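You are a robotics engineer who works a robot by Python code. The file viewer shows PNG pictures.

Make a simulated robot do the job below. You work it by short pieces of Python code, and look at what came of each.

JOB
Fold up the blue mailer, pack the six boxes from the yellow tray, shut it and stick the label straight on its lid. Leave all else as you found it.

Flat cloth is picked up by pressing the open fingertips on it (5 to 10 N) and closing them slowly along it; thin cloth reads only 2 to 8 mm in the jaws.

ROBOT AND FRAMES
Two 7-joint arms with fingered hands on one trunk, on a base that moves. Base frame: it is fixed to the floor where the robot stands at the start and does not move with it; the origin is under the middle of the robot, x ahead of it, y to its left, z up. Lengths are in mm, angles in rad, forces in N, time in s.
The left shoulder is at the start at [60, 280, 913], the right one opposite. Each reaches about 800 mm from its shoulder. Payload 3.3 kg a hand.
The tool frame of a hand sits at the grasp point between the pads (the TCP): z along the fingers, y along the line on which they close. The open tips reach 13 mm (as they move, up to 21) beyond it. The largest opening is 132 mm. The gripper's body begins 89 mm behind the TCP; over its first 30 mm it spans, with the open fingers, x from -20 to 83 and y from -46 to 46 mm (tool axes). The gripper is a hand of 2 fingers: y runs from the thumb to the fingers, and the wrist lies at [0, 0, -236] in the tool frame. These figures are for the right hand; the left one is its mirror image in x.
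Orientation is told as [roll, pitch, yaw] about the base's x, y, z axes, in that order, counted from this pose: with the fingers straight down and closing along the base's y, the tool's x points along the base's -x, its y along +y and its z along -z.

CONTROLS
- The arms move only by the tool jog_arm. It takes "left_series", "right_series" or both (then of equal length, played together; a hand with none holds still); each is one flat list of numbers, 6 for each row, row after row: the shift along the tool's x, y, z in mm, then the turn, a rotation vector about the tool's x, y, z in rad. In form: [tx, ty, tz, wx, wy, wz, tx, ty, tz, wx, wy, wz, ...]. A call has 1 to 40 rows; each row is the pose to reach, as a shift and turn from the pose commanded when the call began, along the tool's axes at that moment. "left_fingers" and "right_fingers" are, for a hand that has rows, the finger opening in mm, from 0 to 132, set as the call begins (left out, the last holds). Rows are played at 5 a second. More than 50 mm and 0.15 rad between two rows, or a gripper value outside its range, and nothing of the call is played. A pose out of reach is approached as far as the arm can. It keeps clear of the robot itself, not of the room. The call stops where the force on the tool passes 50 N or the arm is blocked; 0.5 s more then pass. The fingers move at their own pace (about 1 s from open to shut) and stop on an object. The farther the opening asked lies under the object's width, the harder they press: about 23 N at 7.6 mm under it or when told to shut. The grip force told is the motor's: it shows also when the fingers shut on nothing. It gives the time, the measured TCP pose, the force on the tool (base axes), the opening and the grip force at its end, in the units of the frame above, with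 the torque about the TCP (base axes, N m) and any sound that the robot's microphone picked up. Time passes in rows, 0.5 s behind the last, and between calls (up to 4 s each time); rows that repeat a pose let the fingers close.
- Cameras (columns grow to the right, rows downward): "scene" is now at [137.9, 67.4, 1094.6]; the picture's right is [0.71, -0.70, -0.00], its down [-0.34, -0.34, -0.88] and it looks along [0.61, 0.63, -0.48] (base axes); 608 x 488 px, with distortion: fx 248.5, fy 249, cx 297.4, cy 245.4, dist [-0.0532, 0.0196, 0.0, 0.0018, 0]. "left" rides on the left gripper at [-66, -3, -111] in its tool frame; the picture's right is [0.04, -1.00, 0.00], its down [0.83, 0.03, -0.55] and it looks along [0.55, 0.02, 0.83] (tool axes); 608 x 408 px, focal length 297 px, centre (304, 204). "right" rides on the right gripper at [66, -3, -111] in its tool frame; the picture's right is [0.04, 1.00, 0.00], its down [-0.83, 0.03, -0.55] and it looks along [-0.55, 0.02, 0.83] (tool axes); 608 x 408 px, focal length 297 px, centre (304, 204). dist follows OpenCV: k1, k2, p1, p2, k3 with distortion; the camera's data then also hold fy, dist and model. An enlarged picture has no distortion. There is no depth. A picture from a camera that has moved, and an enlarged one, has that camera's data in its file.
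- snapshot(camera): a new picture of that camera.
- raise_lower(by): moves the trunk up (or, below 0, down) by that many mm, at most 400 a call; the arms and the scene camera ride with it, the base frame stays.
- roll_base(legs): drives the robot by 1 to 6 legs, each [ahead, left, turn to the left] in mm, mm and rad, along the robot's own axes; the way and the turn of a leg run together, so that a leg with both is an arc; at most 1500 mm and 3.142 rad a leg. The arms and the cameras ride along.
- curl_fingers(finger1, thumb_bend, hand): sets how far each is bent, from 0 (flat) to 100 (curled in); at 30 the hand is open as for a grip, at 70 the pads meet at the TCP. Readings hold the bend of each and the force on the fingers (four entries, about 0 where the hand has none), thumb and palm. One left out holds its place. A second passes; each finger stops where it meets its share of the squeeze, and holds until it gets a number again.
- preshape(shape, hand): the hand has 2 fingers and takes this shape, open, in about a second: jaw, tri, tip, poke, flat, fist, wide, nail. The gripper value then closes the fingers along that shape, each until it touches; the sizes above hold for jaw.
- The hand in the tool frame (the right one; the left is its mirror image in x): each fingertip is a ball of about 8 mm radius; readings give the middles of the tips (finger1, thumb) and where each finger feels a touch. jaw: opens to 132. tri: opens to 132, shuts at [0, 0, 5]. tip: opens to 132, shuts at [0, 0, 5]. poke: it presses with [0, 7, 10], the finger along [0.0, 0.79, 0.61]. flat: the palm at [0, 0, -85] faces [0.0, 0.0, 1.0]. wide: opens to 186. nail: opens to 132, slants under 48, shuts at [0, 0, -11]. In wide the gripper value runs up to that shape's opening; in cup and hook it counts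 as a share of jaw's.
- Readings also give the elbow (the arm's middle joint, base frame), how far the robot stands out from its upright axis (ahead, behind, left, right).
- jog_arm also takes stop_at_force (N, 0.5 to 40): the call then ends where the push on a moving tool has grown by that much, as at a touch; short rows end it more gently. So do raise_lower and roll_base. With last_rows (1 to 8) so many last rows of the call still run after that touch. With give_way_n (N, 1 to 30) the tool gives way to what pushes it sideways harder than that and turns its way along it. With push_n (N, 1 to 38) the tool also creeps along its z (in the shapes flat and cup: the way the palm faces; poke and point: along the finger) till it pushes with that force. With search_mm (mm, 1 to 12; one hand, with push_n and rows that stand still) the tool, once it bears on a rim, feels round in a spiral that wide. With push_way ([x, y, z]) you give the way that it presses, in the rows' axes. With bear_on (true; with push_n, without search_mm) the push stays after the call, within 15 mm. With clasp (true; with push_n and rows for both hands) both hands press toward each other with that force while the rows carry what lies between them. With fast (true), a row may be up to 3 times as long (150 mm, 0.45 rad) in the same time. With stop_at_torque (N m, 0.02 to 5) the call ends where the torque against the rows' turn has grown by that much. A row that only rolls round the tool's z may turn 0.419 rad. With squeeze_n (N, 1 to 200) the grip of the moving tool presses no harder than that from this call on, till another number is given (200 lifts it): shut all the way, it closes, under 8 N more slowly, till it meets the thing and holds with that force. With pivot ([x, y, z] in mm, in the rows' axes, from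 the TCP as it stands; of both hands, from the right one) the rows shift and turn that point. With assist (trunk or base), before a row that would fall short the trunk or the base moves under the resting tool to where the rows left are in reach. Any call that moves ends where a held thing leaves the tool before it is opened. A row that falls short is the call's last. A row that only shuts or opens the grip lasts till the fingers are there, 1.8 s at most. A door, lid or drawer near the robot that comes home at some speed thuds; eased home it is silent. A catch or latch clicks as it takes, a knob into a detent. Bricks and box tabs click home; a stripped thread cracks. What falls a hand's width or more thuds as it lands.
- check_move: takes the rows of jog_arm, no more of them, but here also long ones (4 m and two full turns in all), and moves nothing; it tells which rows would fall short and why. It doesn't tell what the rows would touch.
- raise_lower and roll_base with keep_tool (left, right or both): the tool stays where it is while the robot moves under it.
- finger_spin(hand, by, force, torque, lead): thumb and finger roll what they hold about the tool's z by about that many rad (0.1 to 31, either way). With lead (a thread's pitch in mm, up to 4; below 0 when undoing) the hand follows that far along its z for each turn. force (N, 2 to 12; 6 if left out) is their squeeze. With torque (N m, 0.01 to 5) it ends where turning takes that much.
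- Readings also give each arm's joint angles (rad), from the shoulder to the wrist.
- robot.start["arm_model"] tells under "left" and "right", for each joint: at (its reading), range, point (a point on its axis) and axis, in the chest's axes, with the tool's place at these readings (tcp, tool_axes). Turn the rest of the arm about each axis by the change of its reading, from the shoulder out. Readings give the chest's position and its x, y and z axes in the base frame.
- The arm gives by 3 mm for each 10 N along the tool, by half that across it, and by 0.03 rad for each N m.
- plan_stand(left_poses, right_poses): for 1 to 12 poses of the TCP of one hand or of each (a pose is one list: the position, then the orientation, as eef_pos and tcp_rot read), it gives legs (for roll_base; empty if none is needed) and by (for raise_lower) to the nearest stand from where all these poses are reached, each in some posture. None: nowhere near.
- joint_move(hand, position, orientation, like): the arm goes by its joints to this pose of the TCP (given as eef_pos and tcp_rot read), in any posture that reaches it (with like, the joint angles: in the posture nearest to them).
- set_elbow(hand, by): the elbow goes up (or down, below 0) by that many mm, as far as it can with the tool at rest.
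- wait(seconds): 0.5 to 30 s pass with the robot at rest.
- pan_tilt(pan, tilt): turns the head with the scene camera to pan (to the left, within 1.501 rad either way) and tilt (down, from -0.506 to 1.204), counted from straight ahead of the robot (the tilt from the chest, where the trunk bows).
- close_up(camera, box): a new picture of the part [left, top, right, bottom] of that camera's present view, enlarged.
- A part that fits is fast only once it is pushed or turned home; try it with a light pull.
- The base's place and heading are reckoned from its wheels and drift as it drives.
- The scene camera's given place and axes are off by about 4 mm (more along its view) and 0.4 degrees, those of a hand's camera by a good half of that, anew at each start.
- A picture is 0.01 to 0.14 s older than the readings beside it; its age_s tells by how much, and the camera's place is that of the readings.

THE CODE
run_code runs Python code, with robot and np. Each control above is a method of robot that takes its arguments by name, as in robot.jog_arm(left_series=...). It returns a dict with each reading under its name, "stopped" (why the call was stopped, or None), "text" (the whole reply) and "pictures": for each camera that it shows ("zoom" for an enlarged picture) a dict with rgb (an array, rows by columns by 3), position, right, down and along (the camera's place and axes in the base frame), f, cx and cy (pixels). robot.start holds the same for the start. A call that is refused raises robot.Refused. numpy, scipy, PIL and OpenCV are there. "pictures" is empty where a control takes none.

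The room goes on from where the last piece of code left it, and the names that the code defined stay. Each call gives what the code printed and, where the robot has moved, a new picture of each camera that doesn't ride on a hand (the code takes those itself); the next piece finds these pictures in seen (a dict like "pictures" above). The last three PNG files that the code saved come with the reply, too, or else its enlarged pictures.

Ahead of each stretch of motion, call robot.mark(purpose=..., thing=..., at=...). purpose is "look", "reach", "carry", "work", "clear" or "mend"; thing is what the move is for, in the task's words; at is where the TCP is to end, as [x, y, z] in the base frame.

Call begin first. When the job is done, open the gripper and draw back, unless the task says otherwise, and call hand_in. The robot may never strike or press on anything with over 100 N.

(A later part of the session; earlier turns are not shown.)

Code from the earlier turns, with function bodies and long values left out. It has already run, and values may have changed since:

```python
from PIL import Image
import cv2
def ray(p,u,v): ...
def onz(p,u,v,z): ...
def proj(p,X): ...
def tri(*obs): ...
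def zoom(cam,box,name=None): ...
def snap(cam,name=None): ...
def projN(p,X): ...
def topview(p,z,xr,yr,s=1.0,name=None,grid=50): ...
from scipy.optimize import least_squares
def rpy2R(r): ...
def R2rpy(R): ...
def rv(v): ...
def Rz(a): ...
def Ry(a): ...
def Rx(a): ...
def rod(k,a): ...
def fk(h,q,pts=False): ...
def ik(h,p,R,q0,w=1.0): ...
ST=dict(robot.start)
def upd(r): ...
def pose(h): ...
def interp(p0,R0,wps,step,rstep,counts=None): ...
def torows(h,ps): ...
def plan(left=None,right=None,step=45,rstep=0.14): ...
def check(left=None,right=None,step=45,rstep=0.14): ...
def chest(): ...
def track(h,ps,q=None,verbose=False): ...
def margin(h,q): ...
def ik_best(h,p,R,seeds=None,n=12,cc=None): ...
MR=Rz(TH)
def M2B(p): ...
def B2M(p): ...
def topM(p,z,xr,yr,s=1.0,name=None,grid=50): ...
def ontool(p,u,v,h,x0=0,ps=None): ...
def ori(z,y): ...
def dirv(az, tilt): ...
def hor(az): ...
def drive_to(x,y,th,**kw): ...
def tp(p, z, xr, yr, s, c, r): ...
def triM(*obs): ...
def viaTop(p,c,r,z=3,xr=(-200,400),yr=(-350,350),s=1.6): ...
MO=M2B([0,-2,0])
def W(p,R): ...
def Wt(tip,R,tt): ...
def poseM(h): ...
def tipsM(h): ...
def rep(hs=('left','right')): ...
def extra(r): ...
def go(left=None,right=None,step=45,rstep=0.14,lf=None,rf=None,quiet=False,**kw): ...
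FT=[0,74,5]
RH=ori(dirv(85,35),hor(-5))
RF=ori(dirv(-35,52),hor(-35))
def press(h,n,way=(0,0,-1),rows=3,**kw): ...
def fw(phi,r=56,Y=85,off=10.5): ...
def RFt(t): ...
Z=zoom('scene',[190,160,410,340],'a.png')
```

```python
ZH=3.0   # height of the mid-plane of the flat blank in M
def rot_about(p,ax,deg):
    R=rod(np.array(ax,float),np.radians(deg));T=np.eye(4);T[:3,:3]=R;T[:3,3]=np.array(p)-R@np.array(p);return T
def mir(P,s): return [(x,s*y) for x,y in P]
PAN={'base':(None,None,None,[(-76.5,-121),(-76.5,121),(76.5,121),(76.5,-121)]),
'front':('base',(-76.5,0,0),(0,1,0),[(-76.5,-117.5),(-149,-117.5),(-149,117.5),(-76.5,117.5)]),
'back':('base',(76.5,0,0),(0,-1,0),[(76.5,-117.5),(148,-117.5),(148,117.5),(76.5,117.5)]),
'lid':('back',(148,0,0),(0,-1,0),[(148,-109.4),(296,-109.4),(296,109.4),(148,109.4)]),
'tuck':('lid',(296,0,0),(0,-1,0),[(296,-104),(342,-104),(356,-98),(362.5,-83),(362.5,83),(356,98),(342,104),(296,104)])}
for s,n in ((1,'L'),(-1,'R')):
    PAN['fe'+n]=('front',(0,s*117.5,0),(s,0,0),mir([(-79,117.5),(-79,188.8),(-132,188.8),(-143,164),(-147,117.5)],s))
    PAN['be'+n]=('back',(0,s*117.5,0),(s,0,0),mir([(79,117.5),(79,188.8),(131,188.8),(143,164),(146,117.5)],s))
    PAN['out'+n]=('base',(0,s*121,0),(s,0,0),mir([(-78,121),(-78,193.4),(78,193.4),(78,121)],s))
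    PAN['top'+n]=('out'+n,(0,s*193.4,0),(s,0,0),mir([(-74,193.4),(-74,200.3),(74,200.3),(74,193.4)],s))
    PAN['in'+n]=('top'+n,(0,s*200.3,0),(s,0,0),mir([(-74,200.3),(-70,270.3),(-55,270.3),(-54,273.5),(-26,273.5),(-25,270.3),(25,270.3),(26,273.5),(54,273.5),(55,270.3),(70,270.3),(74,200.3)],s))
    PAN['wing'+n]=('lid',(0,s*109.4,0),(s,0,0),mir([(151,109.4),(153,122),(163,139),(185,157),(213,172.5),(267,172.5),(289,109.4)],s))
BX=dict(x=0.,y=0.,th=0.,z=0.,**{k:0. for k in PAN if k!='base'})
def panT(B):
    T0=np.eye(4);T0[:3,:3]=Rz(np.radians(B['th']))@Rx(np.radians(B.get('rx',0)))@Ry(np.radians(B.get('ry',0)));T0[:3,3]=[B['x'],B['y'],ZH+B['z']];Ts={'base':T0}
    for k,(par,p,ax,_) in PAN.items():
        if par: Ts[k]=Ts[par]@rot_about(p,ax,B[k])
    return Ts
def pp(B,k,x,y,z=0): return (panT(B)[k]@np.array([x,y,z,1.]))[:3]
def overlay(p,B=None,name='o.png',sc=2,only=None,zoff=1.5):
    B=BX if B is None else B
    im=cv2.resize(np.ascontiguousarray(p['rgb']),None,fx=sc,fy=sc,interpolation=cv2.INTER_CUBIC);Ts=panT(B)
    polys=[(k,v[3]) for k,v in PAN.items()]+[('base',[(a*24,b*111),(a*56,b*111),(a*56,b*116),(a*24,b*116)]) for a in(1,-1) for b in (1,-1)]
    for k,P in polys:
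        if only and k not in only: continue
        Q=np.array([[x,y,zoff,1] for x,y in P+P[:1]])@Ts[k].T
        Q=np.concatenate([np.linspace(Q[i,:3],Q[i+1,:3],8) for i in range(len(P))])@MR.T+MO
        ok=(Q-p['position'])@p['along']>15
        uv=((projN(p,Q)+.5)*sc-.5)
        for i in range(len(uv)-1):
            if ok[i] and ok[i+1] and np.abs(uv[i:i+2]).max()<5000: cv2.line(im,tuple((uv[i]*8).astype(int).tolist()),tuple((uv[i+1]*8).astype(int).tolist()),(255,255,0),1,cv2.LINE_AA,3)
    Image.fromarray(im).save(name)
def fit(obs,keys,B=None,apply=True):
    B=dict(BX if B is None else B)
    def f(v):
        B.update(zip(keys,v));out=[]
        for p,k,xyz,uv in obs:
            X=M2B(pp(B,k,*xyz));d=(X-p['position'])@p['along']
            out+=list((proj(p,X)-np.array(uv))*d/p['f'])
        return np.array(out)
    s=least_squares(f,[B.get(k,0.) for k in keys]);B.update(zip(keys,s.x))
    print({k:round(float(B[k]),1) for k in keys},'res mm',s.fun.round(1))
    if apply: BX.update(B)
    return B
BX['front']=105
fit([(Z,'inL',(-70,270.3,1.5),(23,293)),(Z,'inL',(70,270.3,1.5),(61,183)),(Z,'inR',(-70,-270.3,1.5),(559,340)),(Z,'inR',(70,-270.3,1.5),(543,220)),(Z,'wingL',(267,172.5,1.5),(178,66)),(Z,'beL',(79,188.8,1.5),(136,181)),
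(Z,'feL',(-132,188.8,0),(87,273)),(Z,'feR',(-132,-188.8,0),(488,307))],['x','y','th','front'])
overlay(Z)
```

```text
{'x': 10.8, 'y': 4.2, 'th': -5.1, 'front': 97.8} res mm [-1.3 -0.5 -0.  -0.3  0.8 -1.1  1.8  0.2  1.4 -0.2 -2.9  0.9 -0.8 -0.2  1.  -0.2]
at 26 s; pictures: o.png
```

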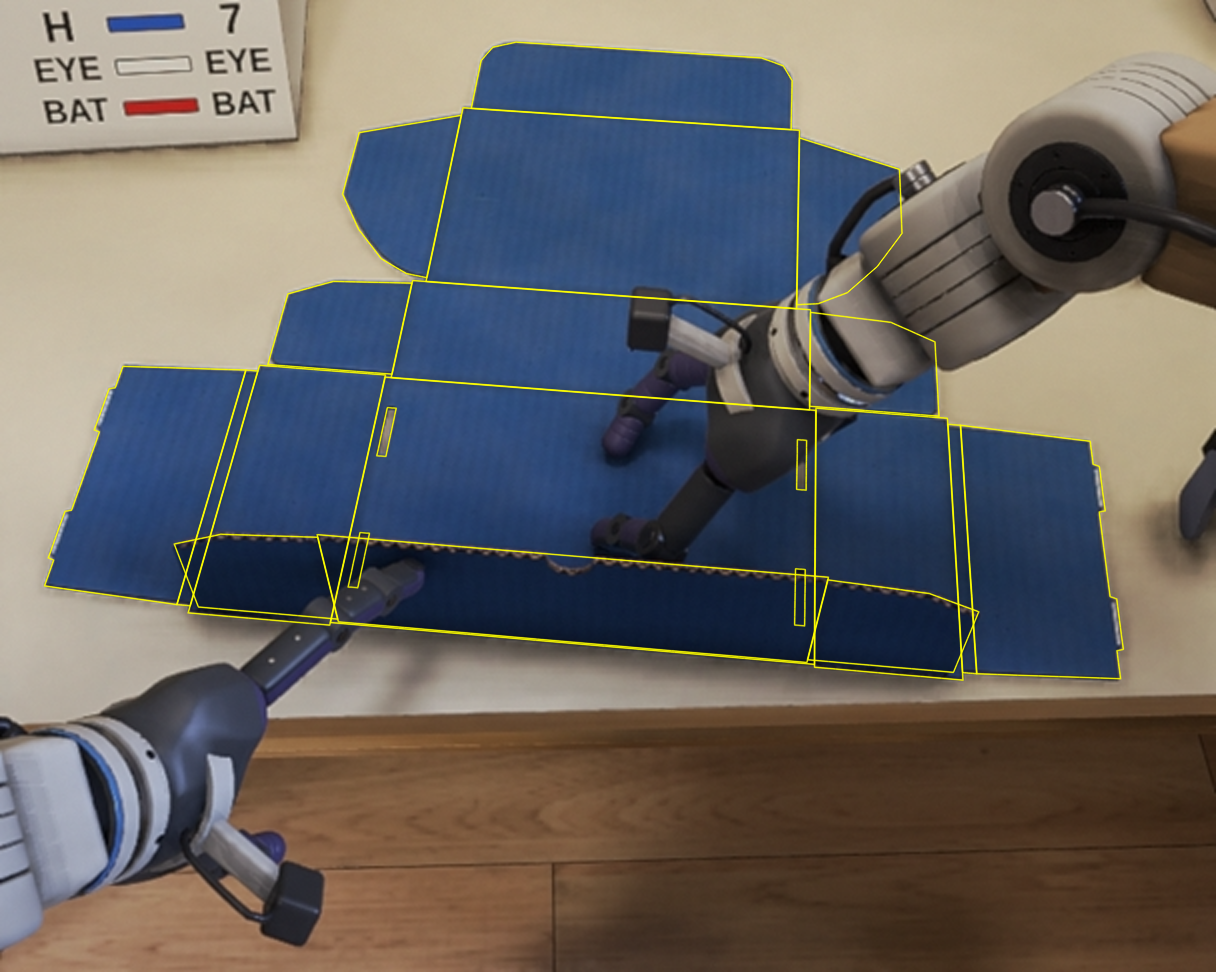

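```python
def BT(B=None):
    T=panT(BX if B is None else B)['base'];return T[:3,:3],T[:3,3]-[0,0,ZH]
def b2m(p): R,t=BT();return R@np.array(p,float)+t
robot.mark(purpose='work',thing='fold the front wall up',at=M2B(b2m(fw(55,Y=10))-RFt(40)@FT).tolist())
go(left=[Wt(b2m(fw(75,Y=75)),RFt(39),FT),Wt(b2m(fw(50,Y=45,r=60)),RFt(40),FT)],step=18)
rep(('right',))
Z=zoom('scene',[190,160,410,340],'a.png');Rc=snap('right','c.png');
```

```text
| left_touch: [[5.3, 78.5, 3.2], -]
   | right_touch: [[-5.1, 25.9, 14.6], [-4.2, -30.1, 14.4]]
   | left joints allow a turn about the tool's z of: [4.189, -3.316]
t 27.5 stopped: None
left M [-155.6   94.6   -1.8] z [ 0.52 -0.37 -0.77] y [ 0.63 -0.44  0.64] F [-1.4 -0.3  0.2] w 131.6 g 0.1 tips [array([-107.5,   61. ,   39.1]), array([-200.1,  125.1,  -52.3])] ff [0.7, 0.1, 0.0, 0.1, 0.0, 0.1] q [-0.11  0.54 -1.    2.1   0.27 -0.95  0.26]
t 27.5 stopped: None
right M [ 16.7 -14.7  17.7] z [ 0.06  0.58 -0.82] y [ 1.   -0.09  0.  ] F [ 4.5  1.1 12.9] w 39.1 g 0.1 tips [array([ 42.5, -14.3,  13.7]), array([-10.8, -10.3,  15. ])] ff [1.2, 0.0, 0.1, 0.0, 11.7, 0.0] q [ 1.15  0.21 -1.63  1.05 -0.75  0.11  2.43]
at 27 s; pictures: scene, a.png, c.png
```

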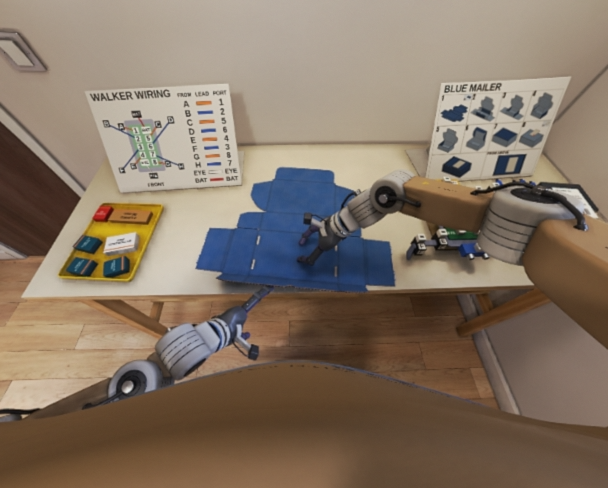

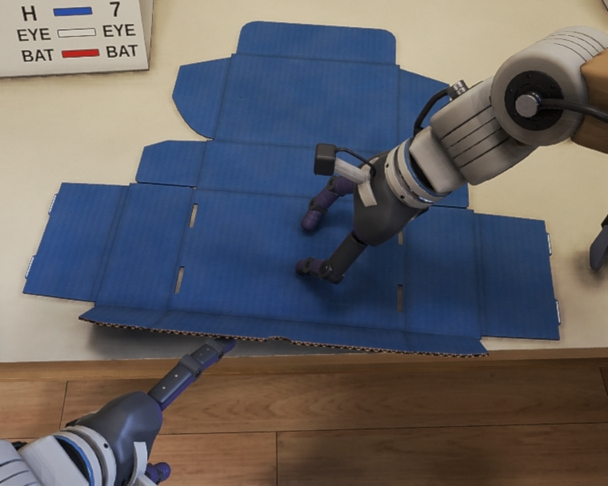

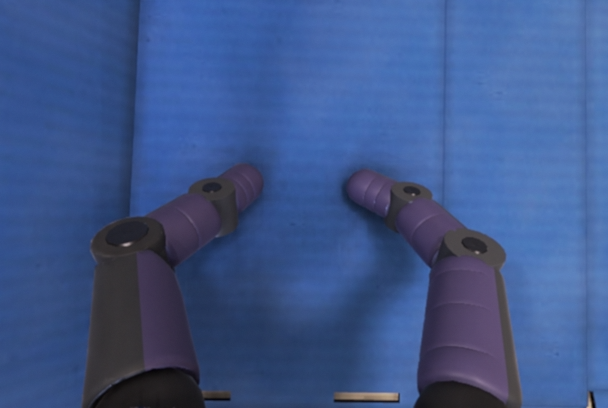

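```python
fit([(Z,'feL',(-132,188.8,0),(78,318)),(Z,'feR',(-132,-188.8,0),(488,353))],['front'])
def RFa(az,t): return ori(dirv(az,t),hor(az))
Rb,tb=BT()
RH2=Rb@ori(dirv(88,38),hor(-2))
check(right=[W(b2m([20,-20,40]),RH2),W(b2m([68,-10,30]),RH2),W(b2m([68,-10,16]),RH2)])
for ph,t in ((60,40),(90,36),(120,30),(150,25)):
    R=RFa(-45,t);tip=b2m(fw(ph,Y=15,r=58));print(ph,tip.round(),'thumb',(tip-149*R[:,1]).round())
for ph,t in ((60,40),(90,36),(120,30),(150,25)):
    R=RFa(-35,t);tip=b2m(fw(ph,Y=15,r=58));print(ph,tip.round(),'thumb',(tip-149*R[:,1]).round())
```

```text
{'front': 52.6} res mm [-0.5 -0.5  0.9  0.5]
check 4 rows: every row is in reach
right fingertips at the last pose, as now bent (base frame): [[657.0, 470.0, 824.0], [604.0, 463.0, 825.0]]
60 [-102.   29.   49.] thumb [-182.  110.  -47.]
90 [-74.  27.  62.] thumb [-159.  112.  -26.]
120 [-44.  24.  59.] thumb [-135.  115.  -15.]
150 [-19.  22.  42.] thumb [-114.  117.  -21.]
60 [-102.   29.   49.] thumb [-195.   95.  -47.]
90 [-74.  27.  62.] thumb [-173.   96.  -26.]
120 [-44.  24.  59.] thumb [-149.   98.  -15.]
150 [-19.  22.  42.] thumb [-129.   99.  -21.]
at 27 s; pictures: scene
```

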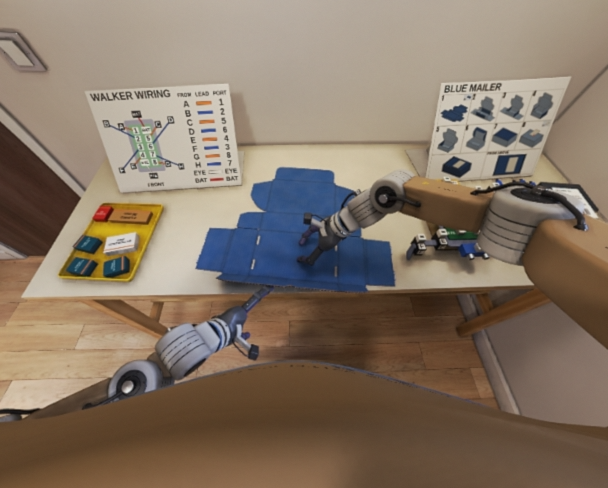

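```python
RH2=Rb@ori(dirv(88,33),hor(-2))
robot.mark(purpose='reach',thing='hold the mailer base farther back',at=M2B(b2m([66,0,16])).tolist())
go(right=[W(b2m([15,-18,32]),RH2),W(b2m([66,0,30]),RH2),W(b2m([66,0,22]),RH2)],left=[Wt(b2m(fw(42,Y=35,r=58)),RFa(-38,42),FT),Wt(b2m(fw(36,Y=8,r=56)),RFa(-40,42),FT),Wt(b2m(fw(36,Y=5,r=56)),RFa(-40,42),FT)],rf=80,step=20)
press('right',18,rows=5,bear_on=True)
Z=zoom('scene',[190,160,410,340],'a.png')
Lw=[Wt(b2m(fw(ph,Y=5,r=58)),RFa(-45,t),FT) for ph,t in ((55,40),(72,35),(90,29),(105,22),(120,16),(135,10),(150,5))]
check(Lw,step=14)
overlay(Z)
```

```text
| right_touch: [[-4.7, 48.6, 14.3], [-4.9, -54.4, 12.8]]
   | left joints allow a turn about the tool's z of: [4.189, -2.967]
   | right joints allow a turn about the tool's z of: [0.349, -6.109]
t 29.1 stopped: None
left M [-161.1   57.4  -16.5] z [ 0.51 -0.43 -0.74] y [ 0.57 -0.47  0.67] F [ 0.7 -0.9 -0.8] w 131.2 g 0.1 tips [array([-116.5,   20.2,   29.7]), array([-201.5,   90.8,  -69.9])] ff [0.0, 0.0, 0.1, 0.1, 0.1, 0.0] q [-0.09  0.47 -1.05  2.    0.24 -0.84  0.22]
right M [76.5 -1.5 17.4] z [ 0.06  0.54 -0.84] y [ 0.99 -0.12  0.  ] F [-0.9 -1.5  5.9] w 79.8 g 5.4 tips [array([122.2,  -4.1,  13.4]), array([28.3,  7.1, 12.9])] ff [5.2, 0.1, 0.1, 0.0, 0.8, 0.0] q [ 1.22 -0.2  -2.04  0.28 -0.64  0.63  2.52]
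   | left_mean force: [0.12, 0.11, -0.1]
   | right_mean force: [0.12, -1.32, 16.13]
   | right_touch: [[-4.4, 46.3, 14.1], [-4.5, -51.1, 12.7]]
   | right joints allow a turn about the tool's z of: [0.349, -6.109]
t 30.4 stopped: None
right M [77.9 -1.  17.5] z [ 0.06  0.54 -0.84] y [ 0.99 -0.11  0.  ] F [ 0.8 -0.1 18. ] w 75.4 g 0.5 tips [array([122.9,  -3.3,  13. ]), array([31.6,  6.4, 13.3])] ff [9.6, 0.0, 0.0, 0.1, 7.2, 0.1] q [ 1.22 -0.21 -2.09  0.27 -0.59  0.68  2.58]
check 12 rows: every row is in reach
left fingertips at the last pose, as now bent (base frame): [[534.0, 466.0, 862.0], [406.0, 541.0, 848.0]]
at 30 s; pictures: scene, a.png, o.png
```

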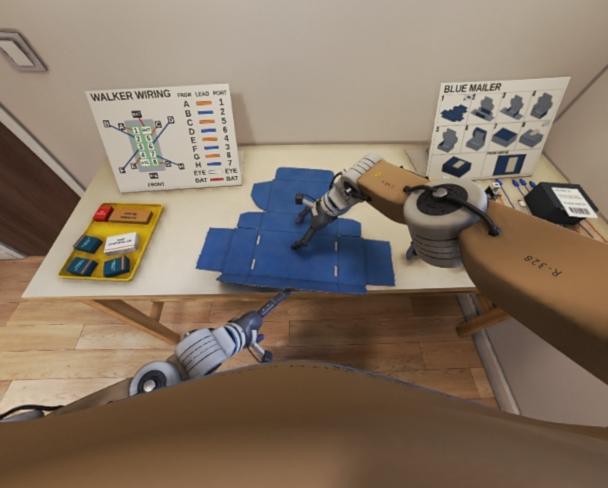

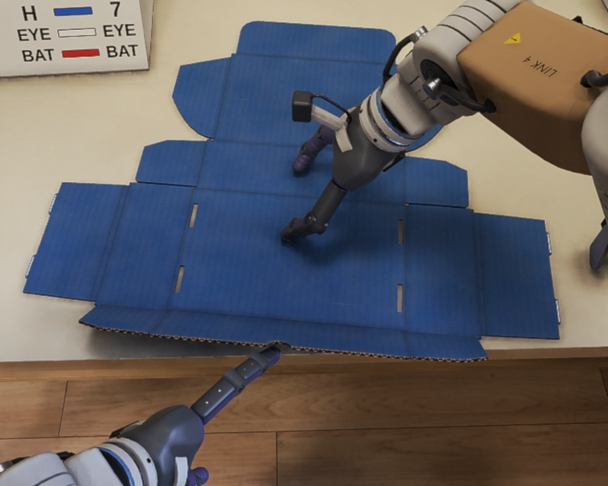

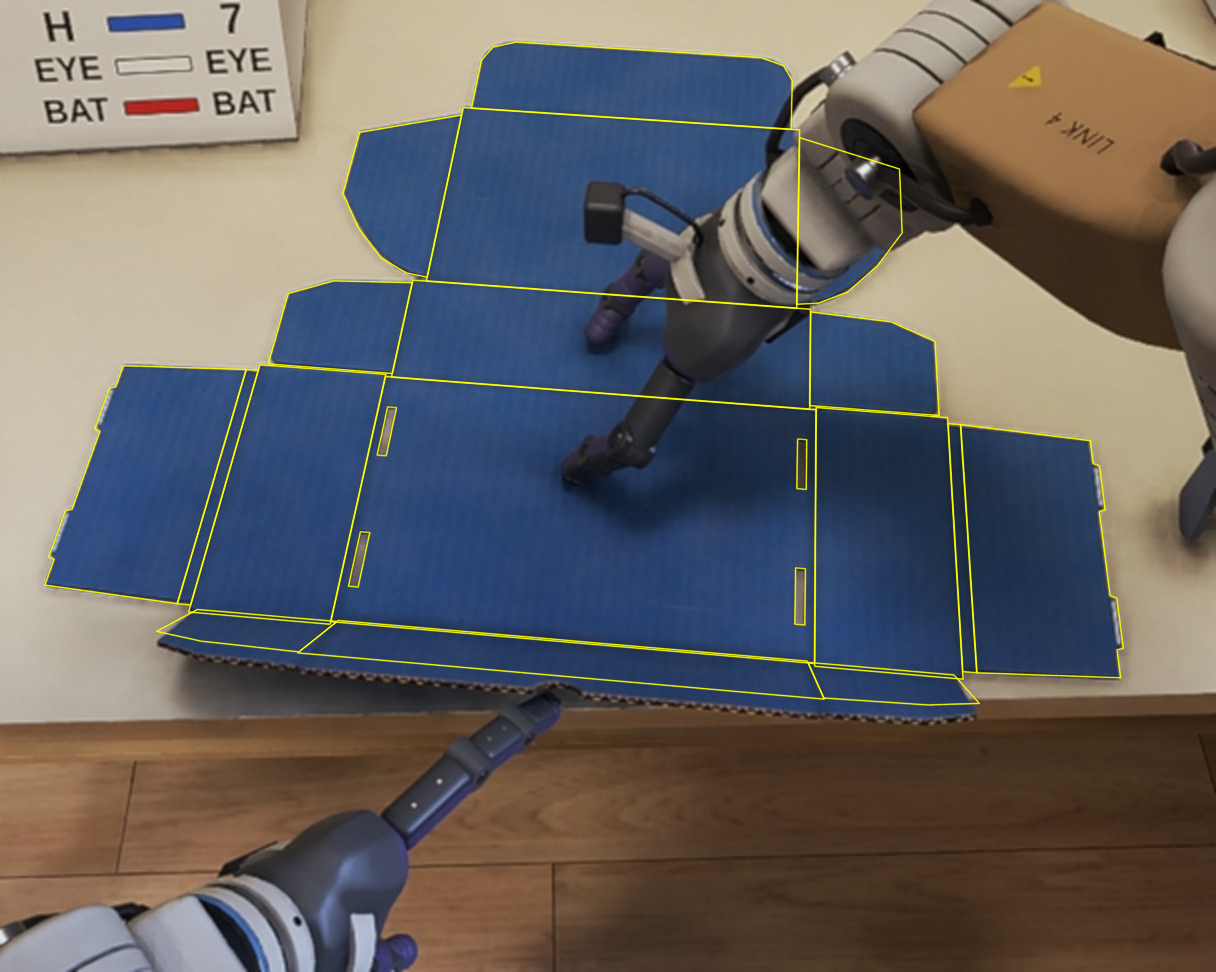

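```python
fit([(Z,'feL',(-132,188.8,0),(80,322)),(Z,'feR',(-132,-188.8,0),(487,358))],['front'])
Lw=[Wt(b2m(fw(ph,Y=24,r=57)),RFa(-45,t),FT) for ph,t in ((52,40),(72,35),(90,29),(105,22),(120,16),(135,10),(152,5))]
robot.mark(purpose='work',thing='over-bend the front wall so that it stands',at=Lw[-1][0].tolist())
go(Lw,step=14);rep(('right',))
Z=zoom('scene',[190,160,410,340],'a.png');Rc=snap('right','c.png');Lc=snap('left','b.png')
```

```text
{'front': 47.5} res mm [-2.2 -0.   1.2  0.1]
   | left_touch: [[5.3, 81.3, 9.8], -]
   | right_touch: [[-4.8, 47.8, 14.3], [-5.1, -50.5, 13.1]]
   | left joints allow a turn about the tool's z of: [5.585, -0.873]
t 33.5 stopped: None
left M [-72.7  83.7  42.1] z [ 0.08 -0.09 -0.99] y [ 0.68 -0.72  0.12] F [-9.7 -1.2  9.6] w 130.8 g 0.0 tips [array([-21.1,  29.1,  46.8]), array([-123.4,  137.1,   29. ])] ff [20.7, 0.0, 0.1, 0.0, 0.0, 0.1] q [ 1.19  0.19 -1.51  1.55 -1.43 -0.43  2.05]
t 33.5 stopped: None
right M [78.2 -1.1 17.5] z [ 0.07  0.54 -0.84] y [ 0.99 -0.12  0.01] F [ 1.9  0.2 17.6] w 76.7 g 0.4 tips [array([125.3,  -4. ,  13.4]), array([33.1,  7.1, 12.6])] ff [8.8, 0.0, 0.0, 0.0, 8.3, 0.0] q [ 1.22 -0.22 -2.11  0.26 -0.57  0.68  2.59]
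at 33 s; pictures: scene, a.png, c.png, b.png
```

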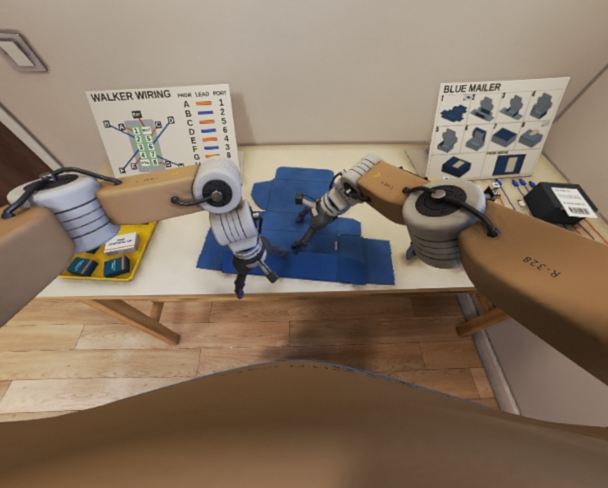

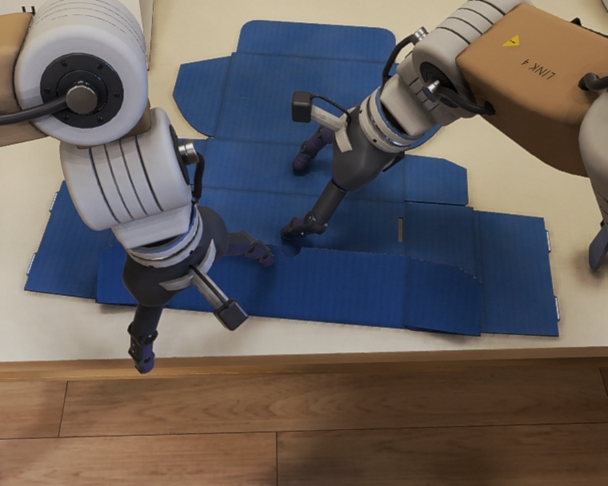

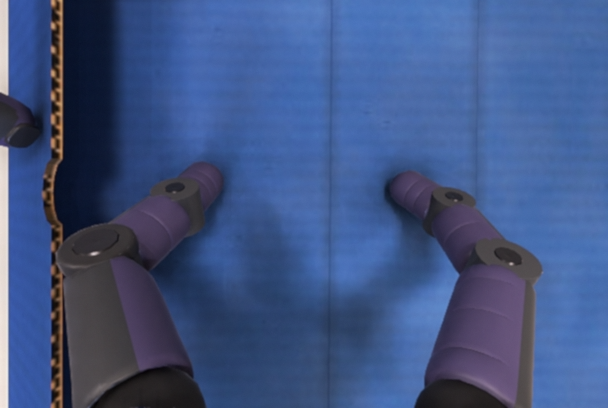

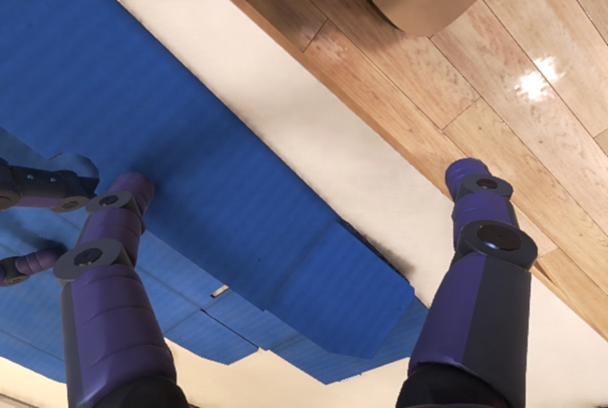

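```python
BX['front']=135
fit([(Z,'inL',(-70,270.3,1.5),(24,290)),(Z,'inL',(70,270.3,1.5),(63,181)),(Z,'inR',(-70,-270.3,1.5),(558,336)),(Z,'inR',(70,-270.3,1.5),(543,217)),(Z,'wingL',(267,172.5,1.5),(178,65)),
(Z,'front',(-149,-117.5,-1.5),(407,257))],['x','y','th','front'])
overlay(Z);overlay(Lc,name='b.png');zoom('scene',[315,240,385,295],'c.png');
```

```text
{'x': 13.4, 'y': 3.8, 'th': -4.9, 'front': 160.2} res mm [-1.1  0.2 -1.5  0.1  0.9 -0.9  0.6  0.3  1.4 -0.3 -0.4 -0.3]
at 33 s; pictures: o.png, b.png, c.png
```

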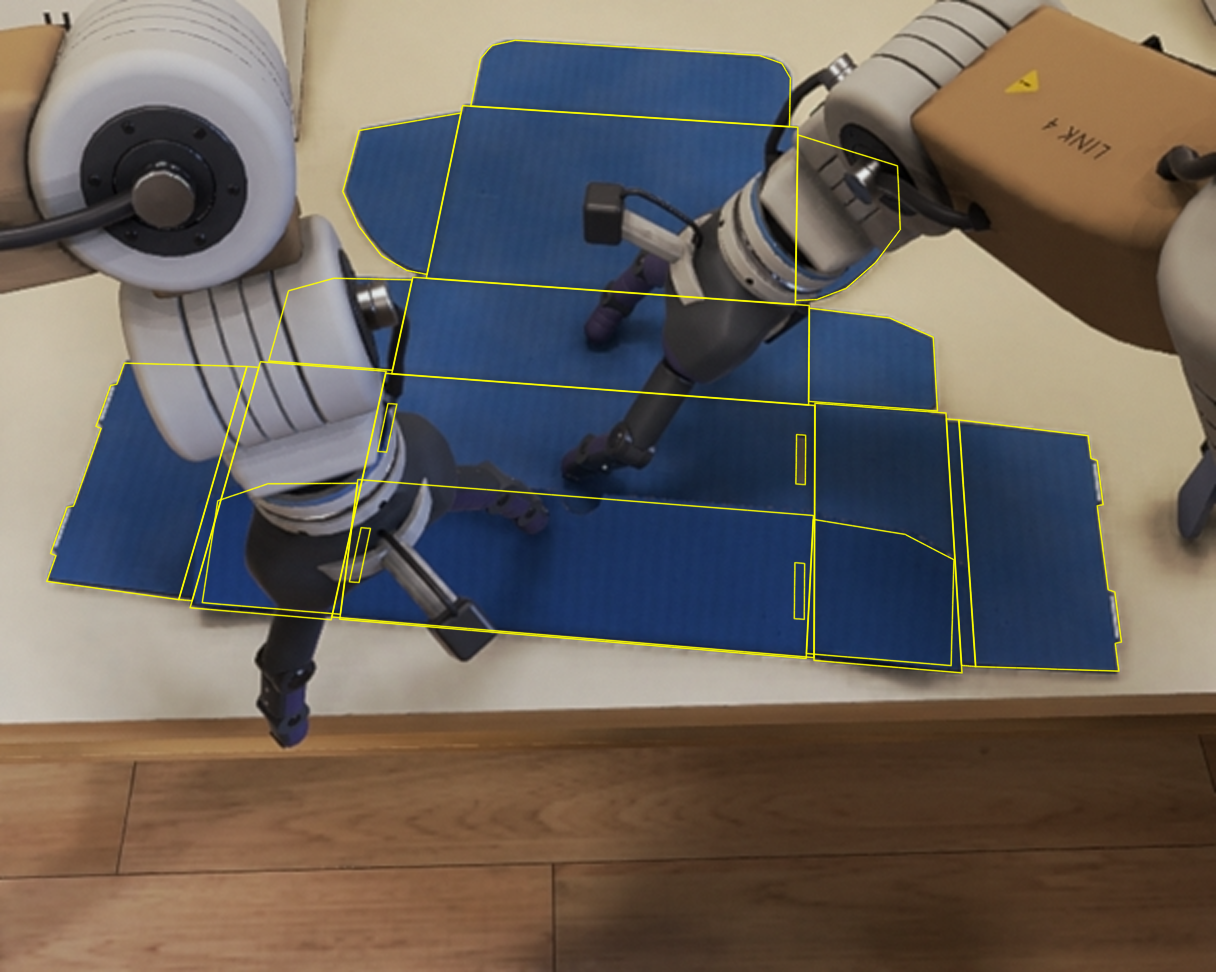

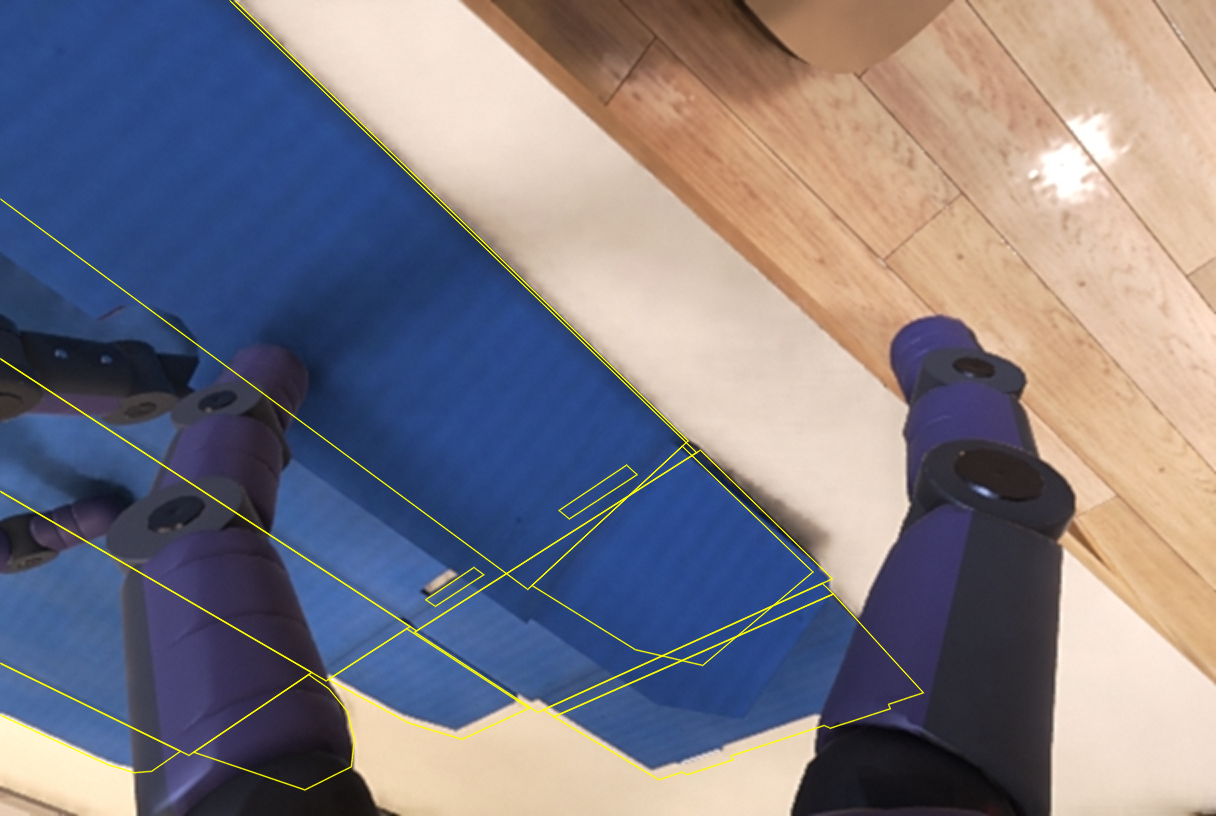

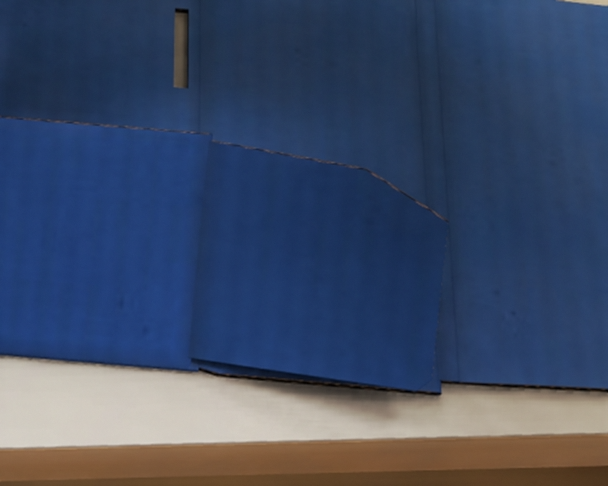

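```python
BX['front']=140
fit([(Lc,'front',(-149,117.5,-1.5),(265,311)),(Lc,'feL',(-132,188.8,-1.5),(372,358)),(Lc,'feL',(-143,164,-1.5),(328,352)),(Lc,'feL',(-79,188.8,-1.5),(412,289))],['front','feL'])
zz=zoom('left',[280,190,460,390],'b.png');overlay(Rc,name='c.png',only=['front','base','back'])
```

```text
{'front': 143.0, 'feL': -5.6} res mm [ 1.8  3.  -3.1 -0.8  1.2 -1.1  2.4  1.8]
at 33 s; pictures: b.png, c.png
```

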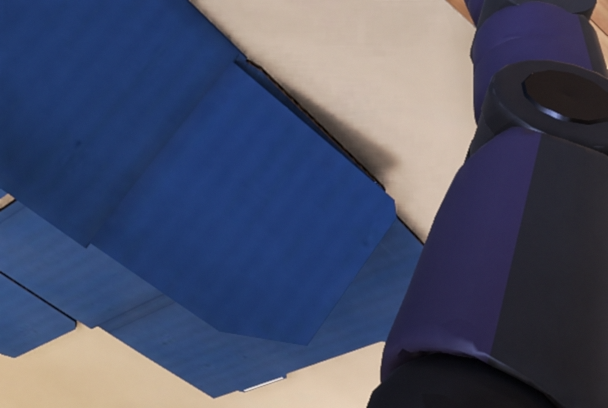

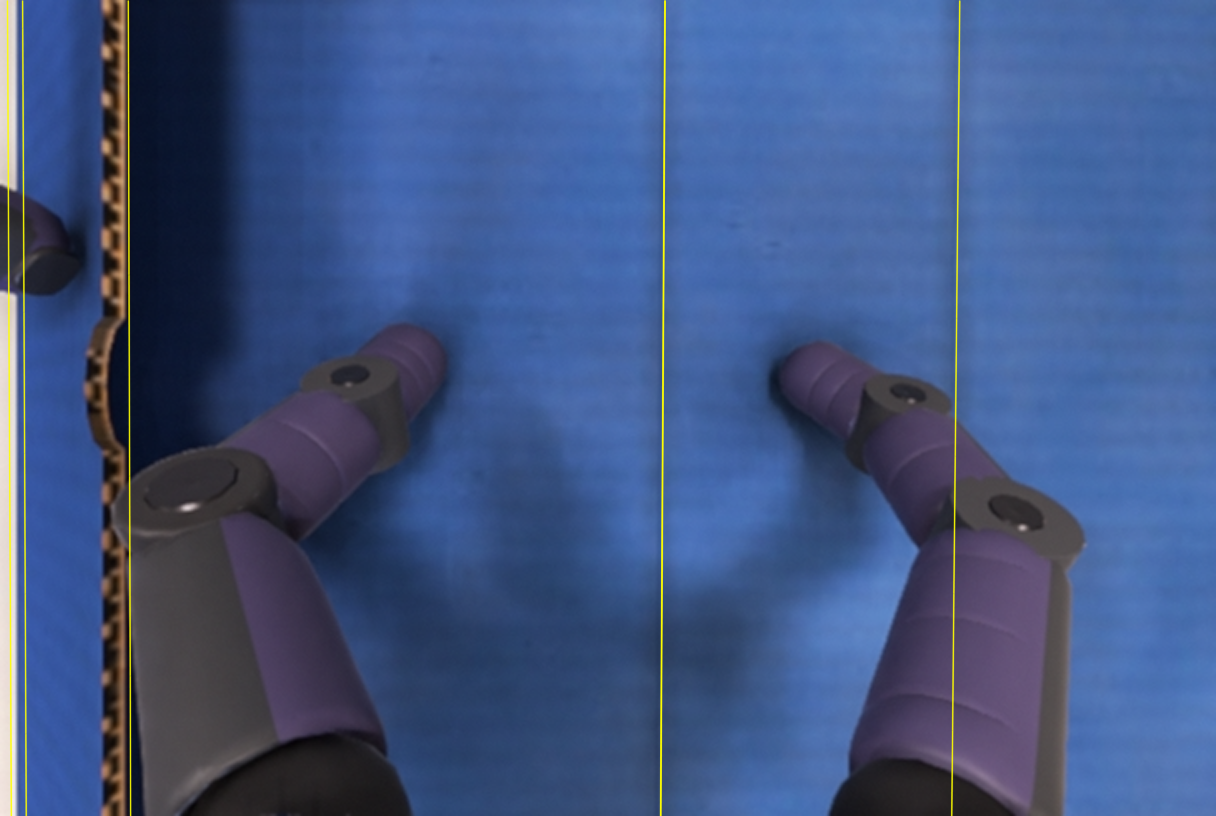

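```python
Lw=[Wt(b2m(fw(ph,Y=Y,r=r_)),RFa(-45,t),FT) for ph,t,Y,r_ in ((125,8,24,59),(100,12,26,62),(80,15,35,70),(72,18,60,95))]
robot.mark(purpose='clear',thing='front wall',at=Lw[-1][0].tolist())
go(Lw,step=22);rep(('right',))
Z=zoom('scene',[190,160,410,340],'a.png');Rc=snap('right','c.png');Lc=snap('left','b.png')
```

```text
| right_touch: [[-4.6, 47.1, 14.1], [-4.9, -53.2, 13.0]]
   | left joints allow a turn about the tool's z of: [5.585, -0.524]
t 35.5 stopped: None
left M [-144.5  122.5   71.7] z [ 0.21 -0.19 -0.96] y [ 0.69 -0.66  0.29] F [ 0.3  0.2 -0.1] w 131.8 g 0.1 tips [array([-91.9,  72.6,  88.2]), array([-194. ,  171.2,   45.4])] ff [0.0, 0.1, 0.0, 0.1, 0.0, 0.0] q [ 1.38  0.4  -1.83  2.23 -1.25 -0.6   2.56]
t 35.5 stopped: None
right M [79.2 -0.4 16.3] z [ 0.06  0.54 -0.84] y [ 0.99 -0.11  0.  ] F [-0.4 -0.9 18.2] w 75.6 g 0.0 tips [array([124. ,  -3.6,  12.4]), array([33.5,  7.9, 12.9])] ff [10.7, 0.1, 0.0, 0.0, 7.6, 0.0] q [ 1.22 -0.21 -2.08  0.26 -0.6   0.67  2.57]
at 35 s; pictures: scene, a.png, c.png, b.png
```

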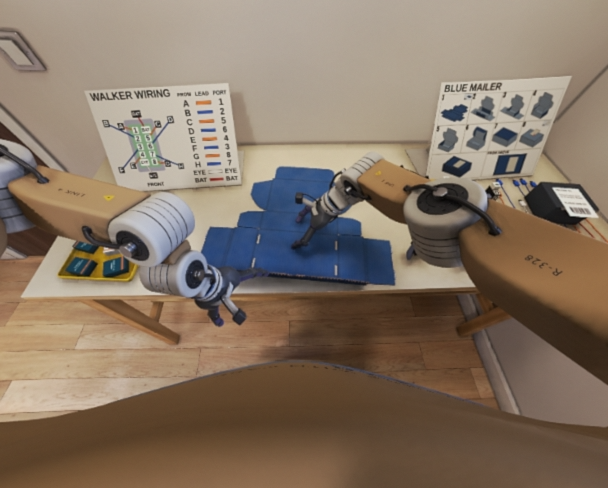

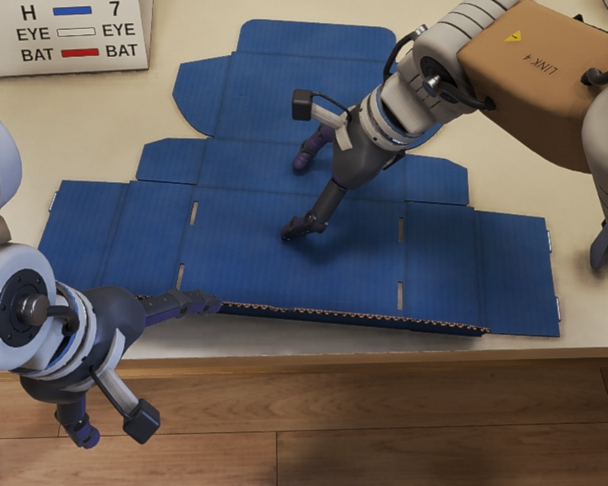

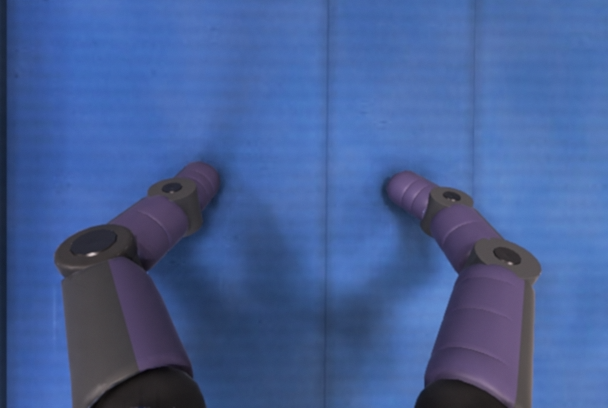

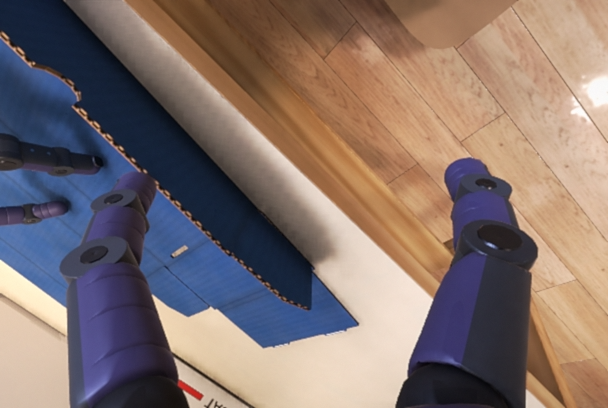

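```python
BX['front']=80;BX['feL']=0
fit([(Z,'inL',(70,270.3,1.5),(62,180)),(Z,'inR',(-70,-270.3,1.5),(559,336)),(Z,'inR',(70,-270.3,1.5),(544,217)),(Z,'wingL',(267,172.5,1.5),(179,64)),(Z,'beL',(79,188.8,1.5),(136,179)),
(Z,'feR',(-132,-188.8,0),(490,331)),(Lc,'feL',(-132,188.8,0),(309,307)),(Lc,'front',(-149,117.5,0),(224,251))],['x','y','th','front','feL','feR'])
overlay(Z);overlay(Lc,name='b.png')
```

```text
{'x': 14.5, 'y': 1.6, 'th': -4.8, 'front': 70.5, 'feL': -2.9, 'feR': -1.4} res mm [ 0.8  0.8  3.3 -2.1  2.5 -1.3  1.2 -0.4 -0.8  0.5  2.8  0.1  2.8  4.   3.3  4.4]
at 35 s; pictures: o.png, b.png
```

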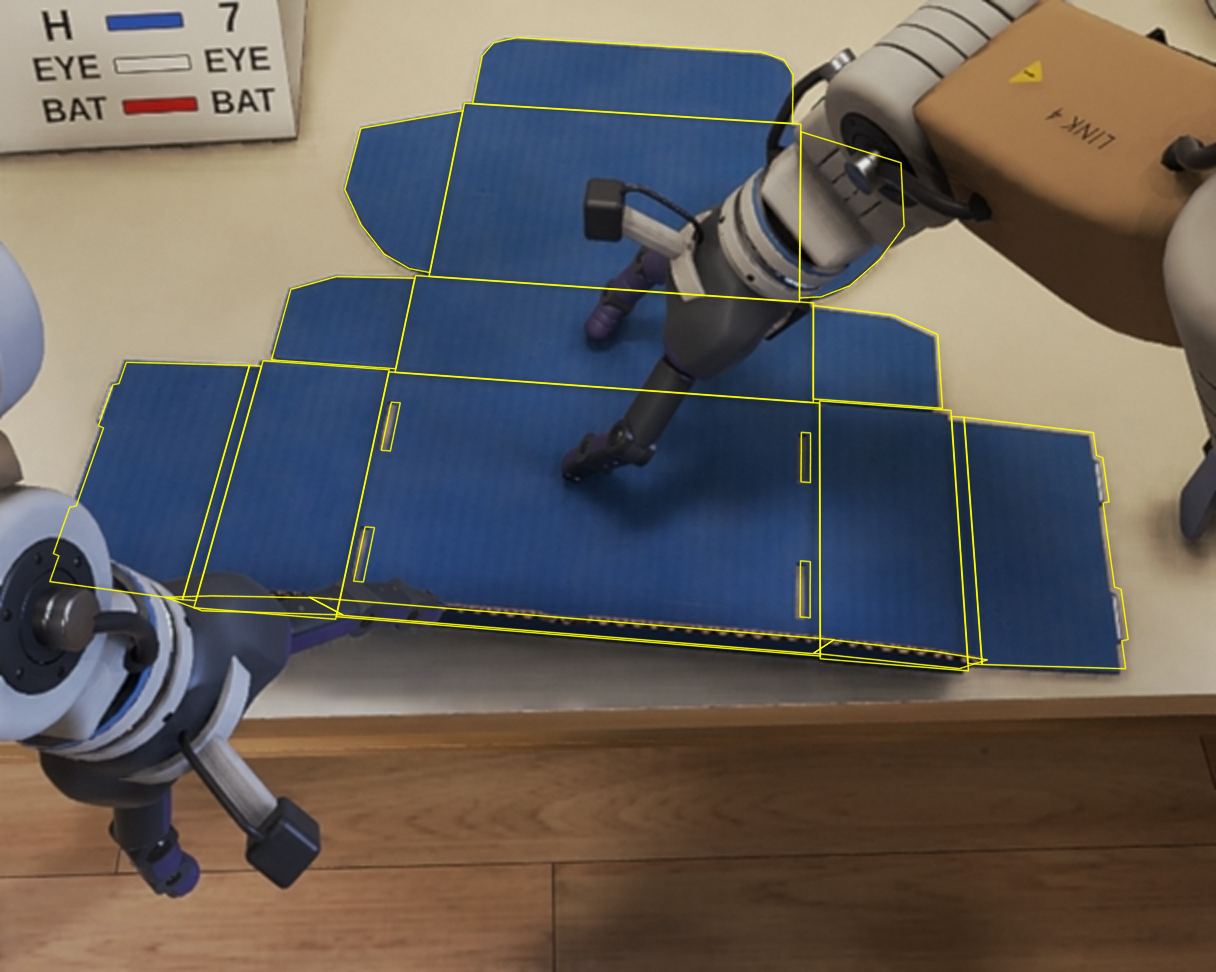

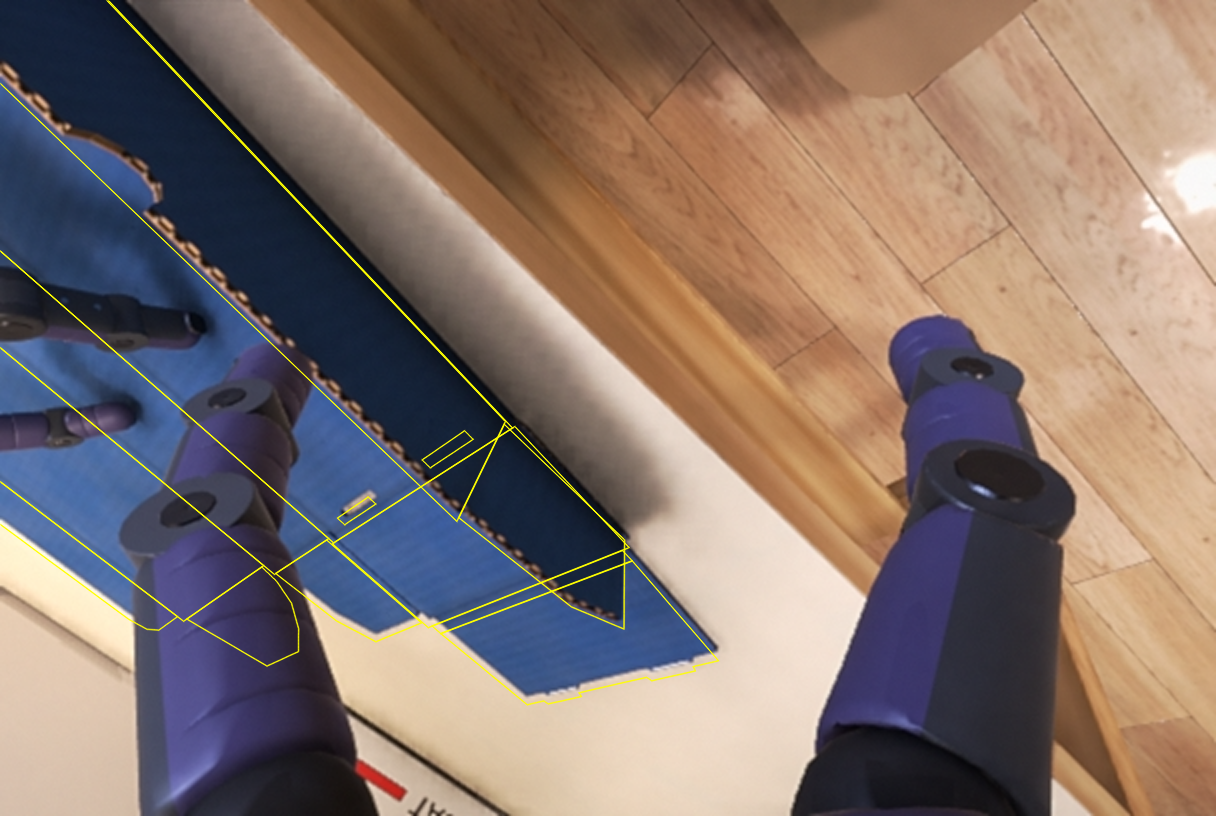

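```python
ZH=1.6
fit([(Z,'inL',(70,270.3,1.5),(62,180)),(Z,'inR',(-70,-270.3,1.5),(559,336)),(Z,'inR',(70,-270.3,1.5),(544,217)),(Z,'wingL',(267,172.5,1.5),(179,64)),(Z,'beL',(79,188.8,1.5),(136,179)),
(Z,'feR',(-132,-188.8,0),(490,331)),(Lc,'feL',(-132,188.8,0),(309,307)),(Lc,'front',(-149,117.5,0),(224,251))],['x','y','th','front'])
robot.mark(purpose='reach',thing='back wall of the mailer',at=M2B(b2m([160,175,45])).tolist())
r=upd(robot.roll_base(legs=[[55,0,0]],keep_tool='right'));extra(r);rep();print(ST['robot x, y, heading'])
r=upd(robot.preshape(shape='nail',hand='left'))
Rb,tb=BT()
RN=Rb@ori(dirv(-45,8),hor(-45));RH3=Rb@ori(dirv(90,38),hor(0))
Lw=[W(b2m([-90,150,125]),Rb@ori(dirv(-45,18),hor(-45))),W(b2m([60,170,100]),RN),W(b2m([160,168,50]),RN)]
Rw=[W(b2m([60,-5,36]),RH3),W(b2m([0,10,36]),RH3),W(b2m([-5,10,28]),RH3)]
check(Lw,Rw)
```

```text
{'x': 15.2, 'y': 1.7, 'th': -4.8, 'front': 70.8} res mm [ 1.4  0.9  2.6 -2.1  1.8 -1.   1.5  0.1 -0.5  0.7  2.2 -0.3  2.5  3.4  3.4  4.1]
   | right_touch: [[-4.5, 48.9, 14.4], [-5.3, -50.8, 12.7]]
t 37.2 stopped: None
left M [-88.6 121.5  71.3] z [ 0.21 -0.19 -0.96] y [ 0.69 -0.66  0.29] F [-0.9 -0.8 -0.1] w 131.8 g 0.1 tips [array([-36.2,  71.4,  87.6]), array([-138.2,  170.3,   45.1])] ff [0.0, 0.1, 0.1, 0.1, 0.1, 0.0] q [ 1.38  0.4  -1.83  2.23 -1.25 -0.61  2.56]
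right M [77.6  0.  16.7] z [ 0.07  0.54 -0.84] y [ 0.99 -0.12  0.01] F [ 0.6 -2.2 15.6] w 75.9 g 0.1 tips [array([124.8,  -2.4,  12.6]), array([31.9,  7.7, 11.9])] ff [9.5, 0.0, 0.0, 0.0, 6.5, 0.1] q [ 1.11  0.13 -1.49  0.97 -0.87  0.    2.37]
[193.9, 361.0, 0.258]
check 9 rows: left hand would fall short: row 9 (row 9: joint 3 at its end (1 is at the shoulder); short by 14.0 mm and 0.0 rad; another posture of the arm reaches the last pose; with assist the robot looks for a place from which the rows are in reach)
left fingertips at the last pose, as now bent (base frame): [[759.0, 614.0, 876.0], [640.0, 699.0, 855.0]]
right fingertips at the last pose, as now bent (base frame): [[607.0, 480.0, 838.0], [515.0, 464.0, 838.0]]
at 38 s; pictures: scene
```

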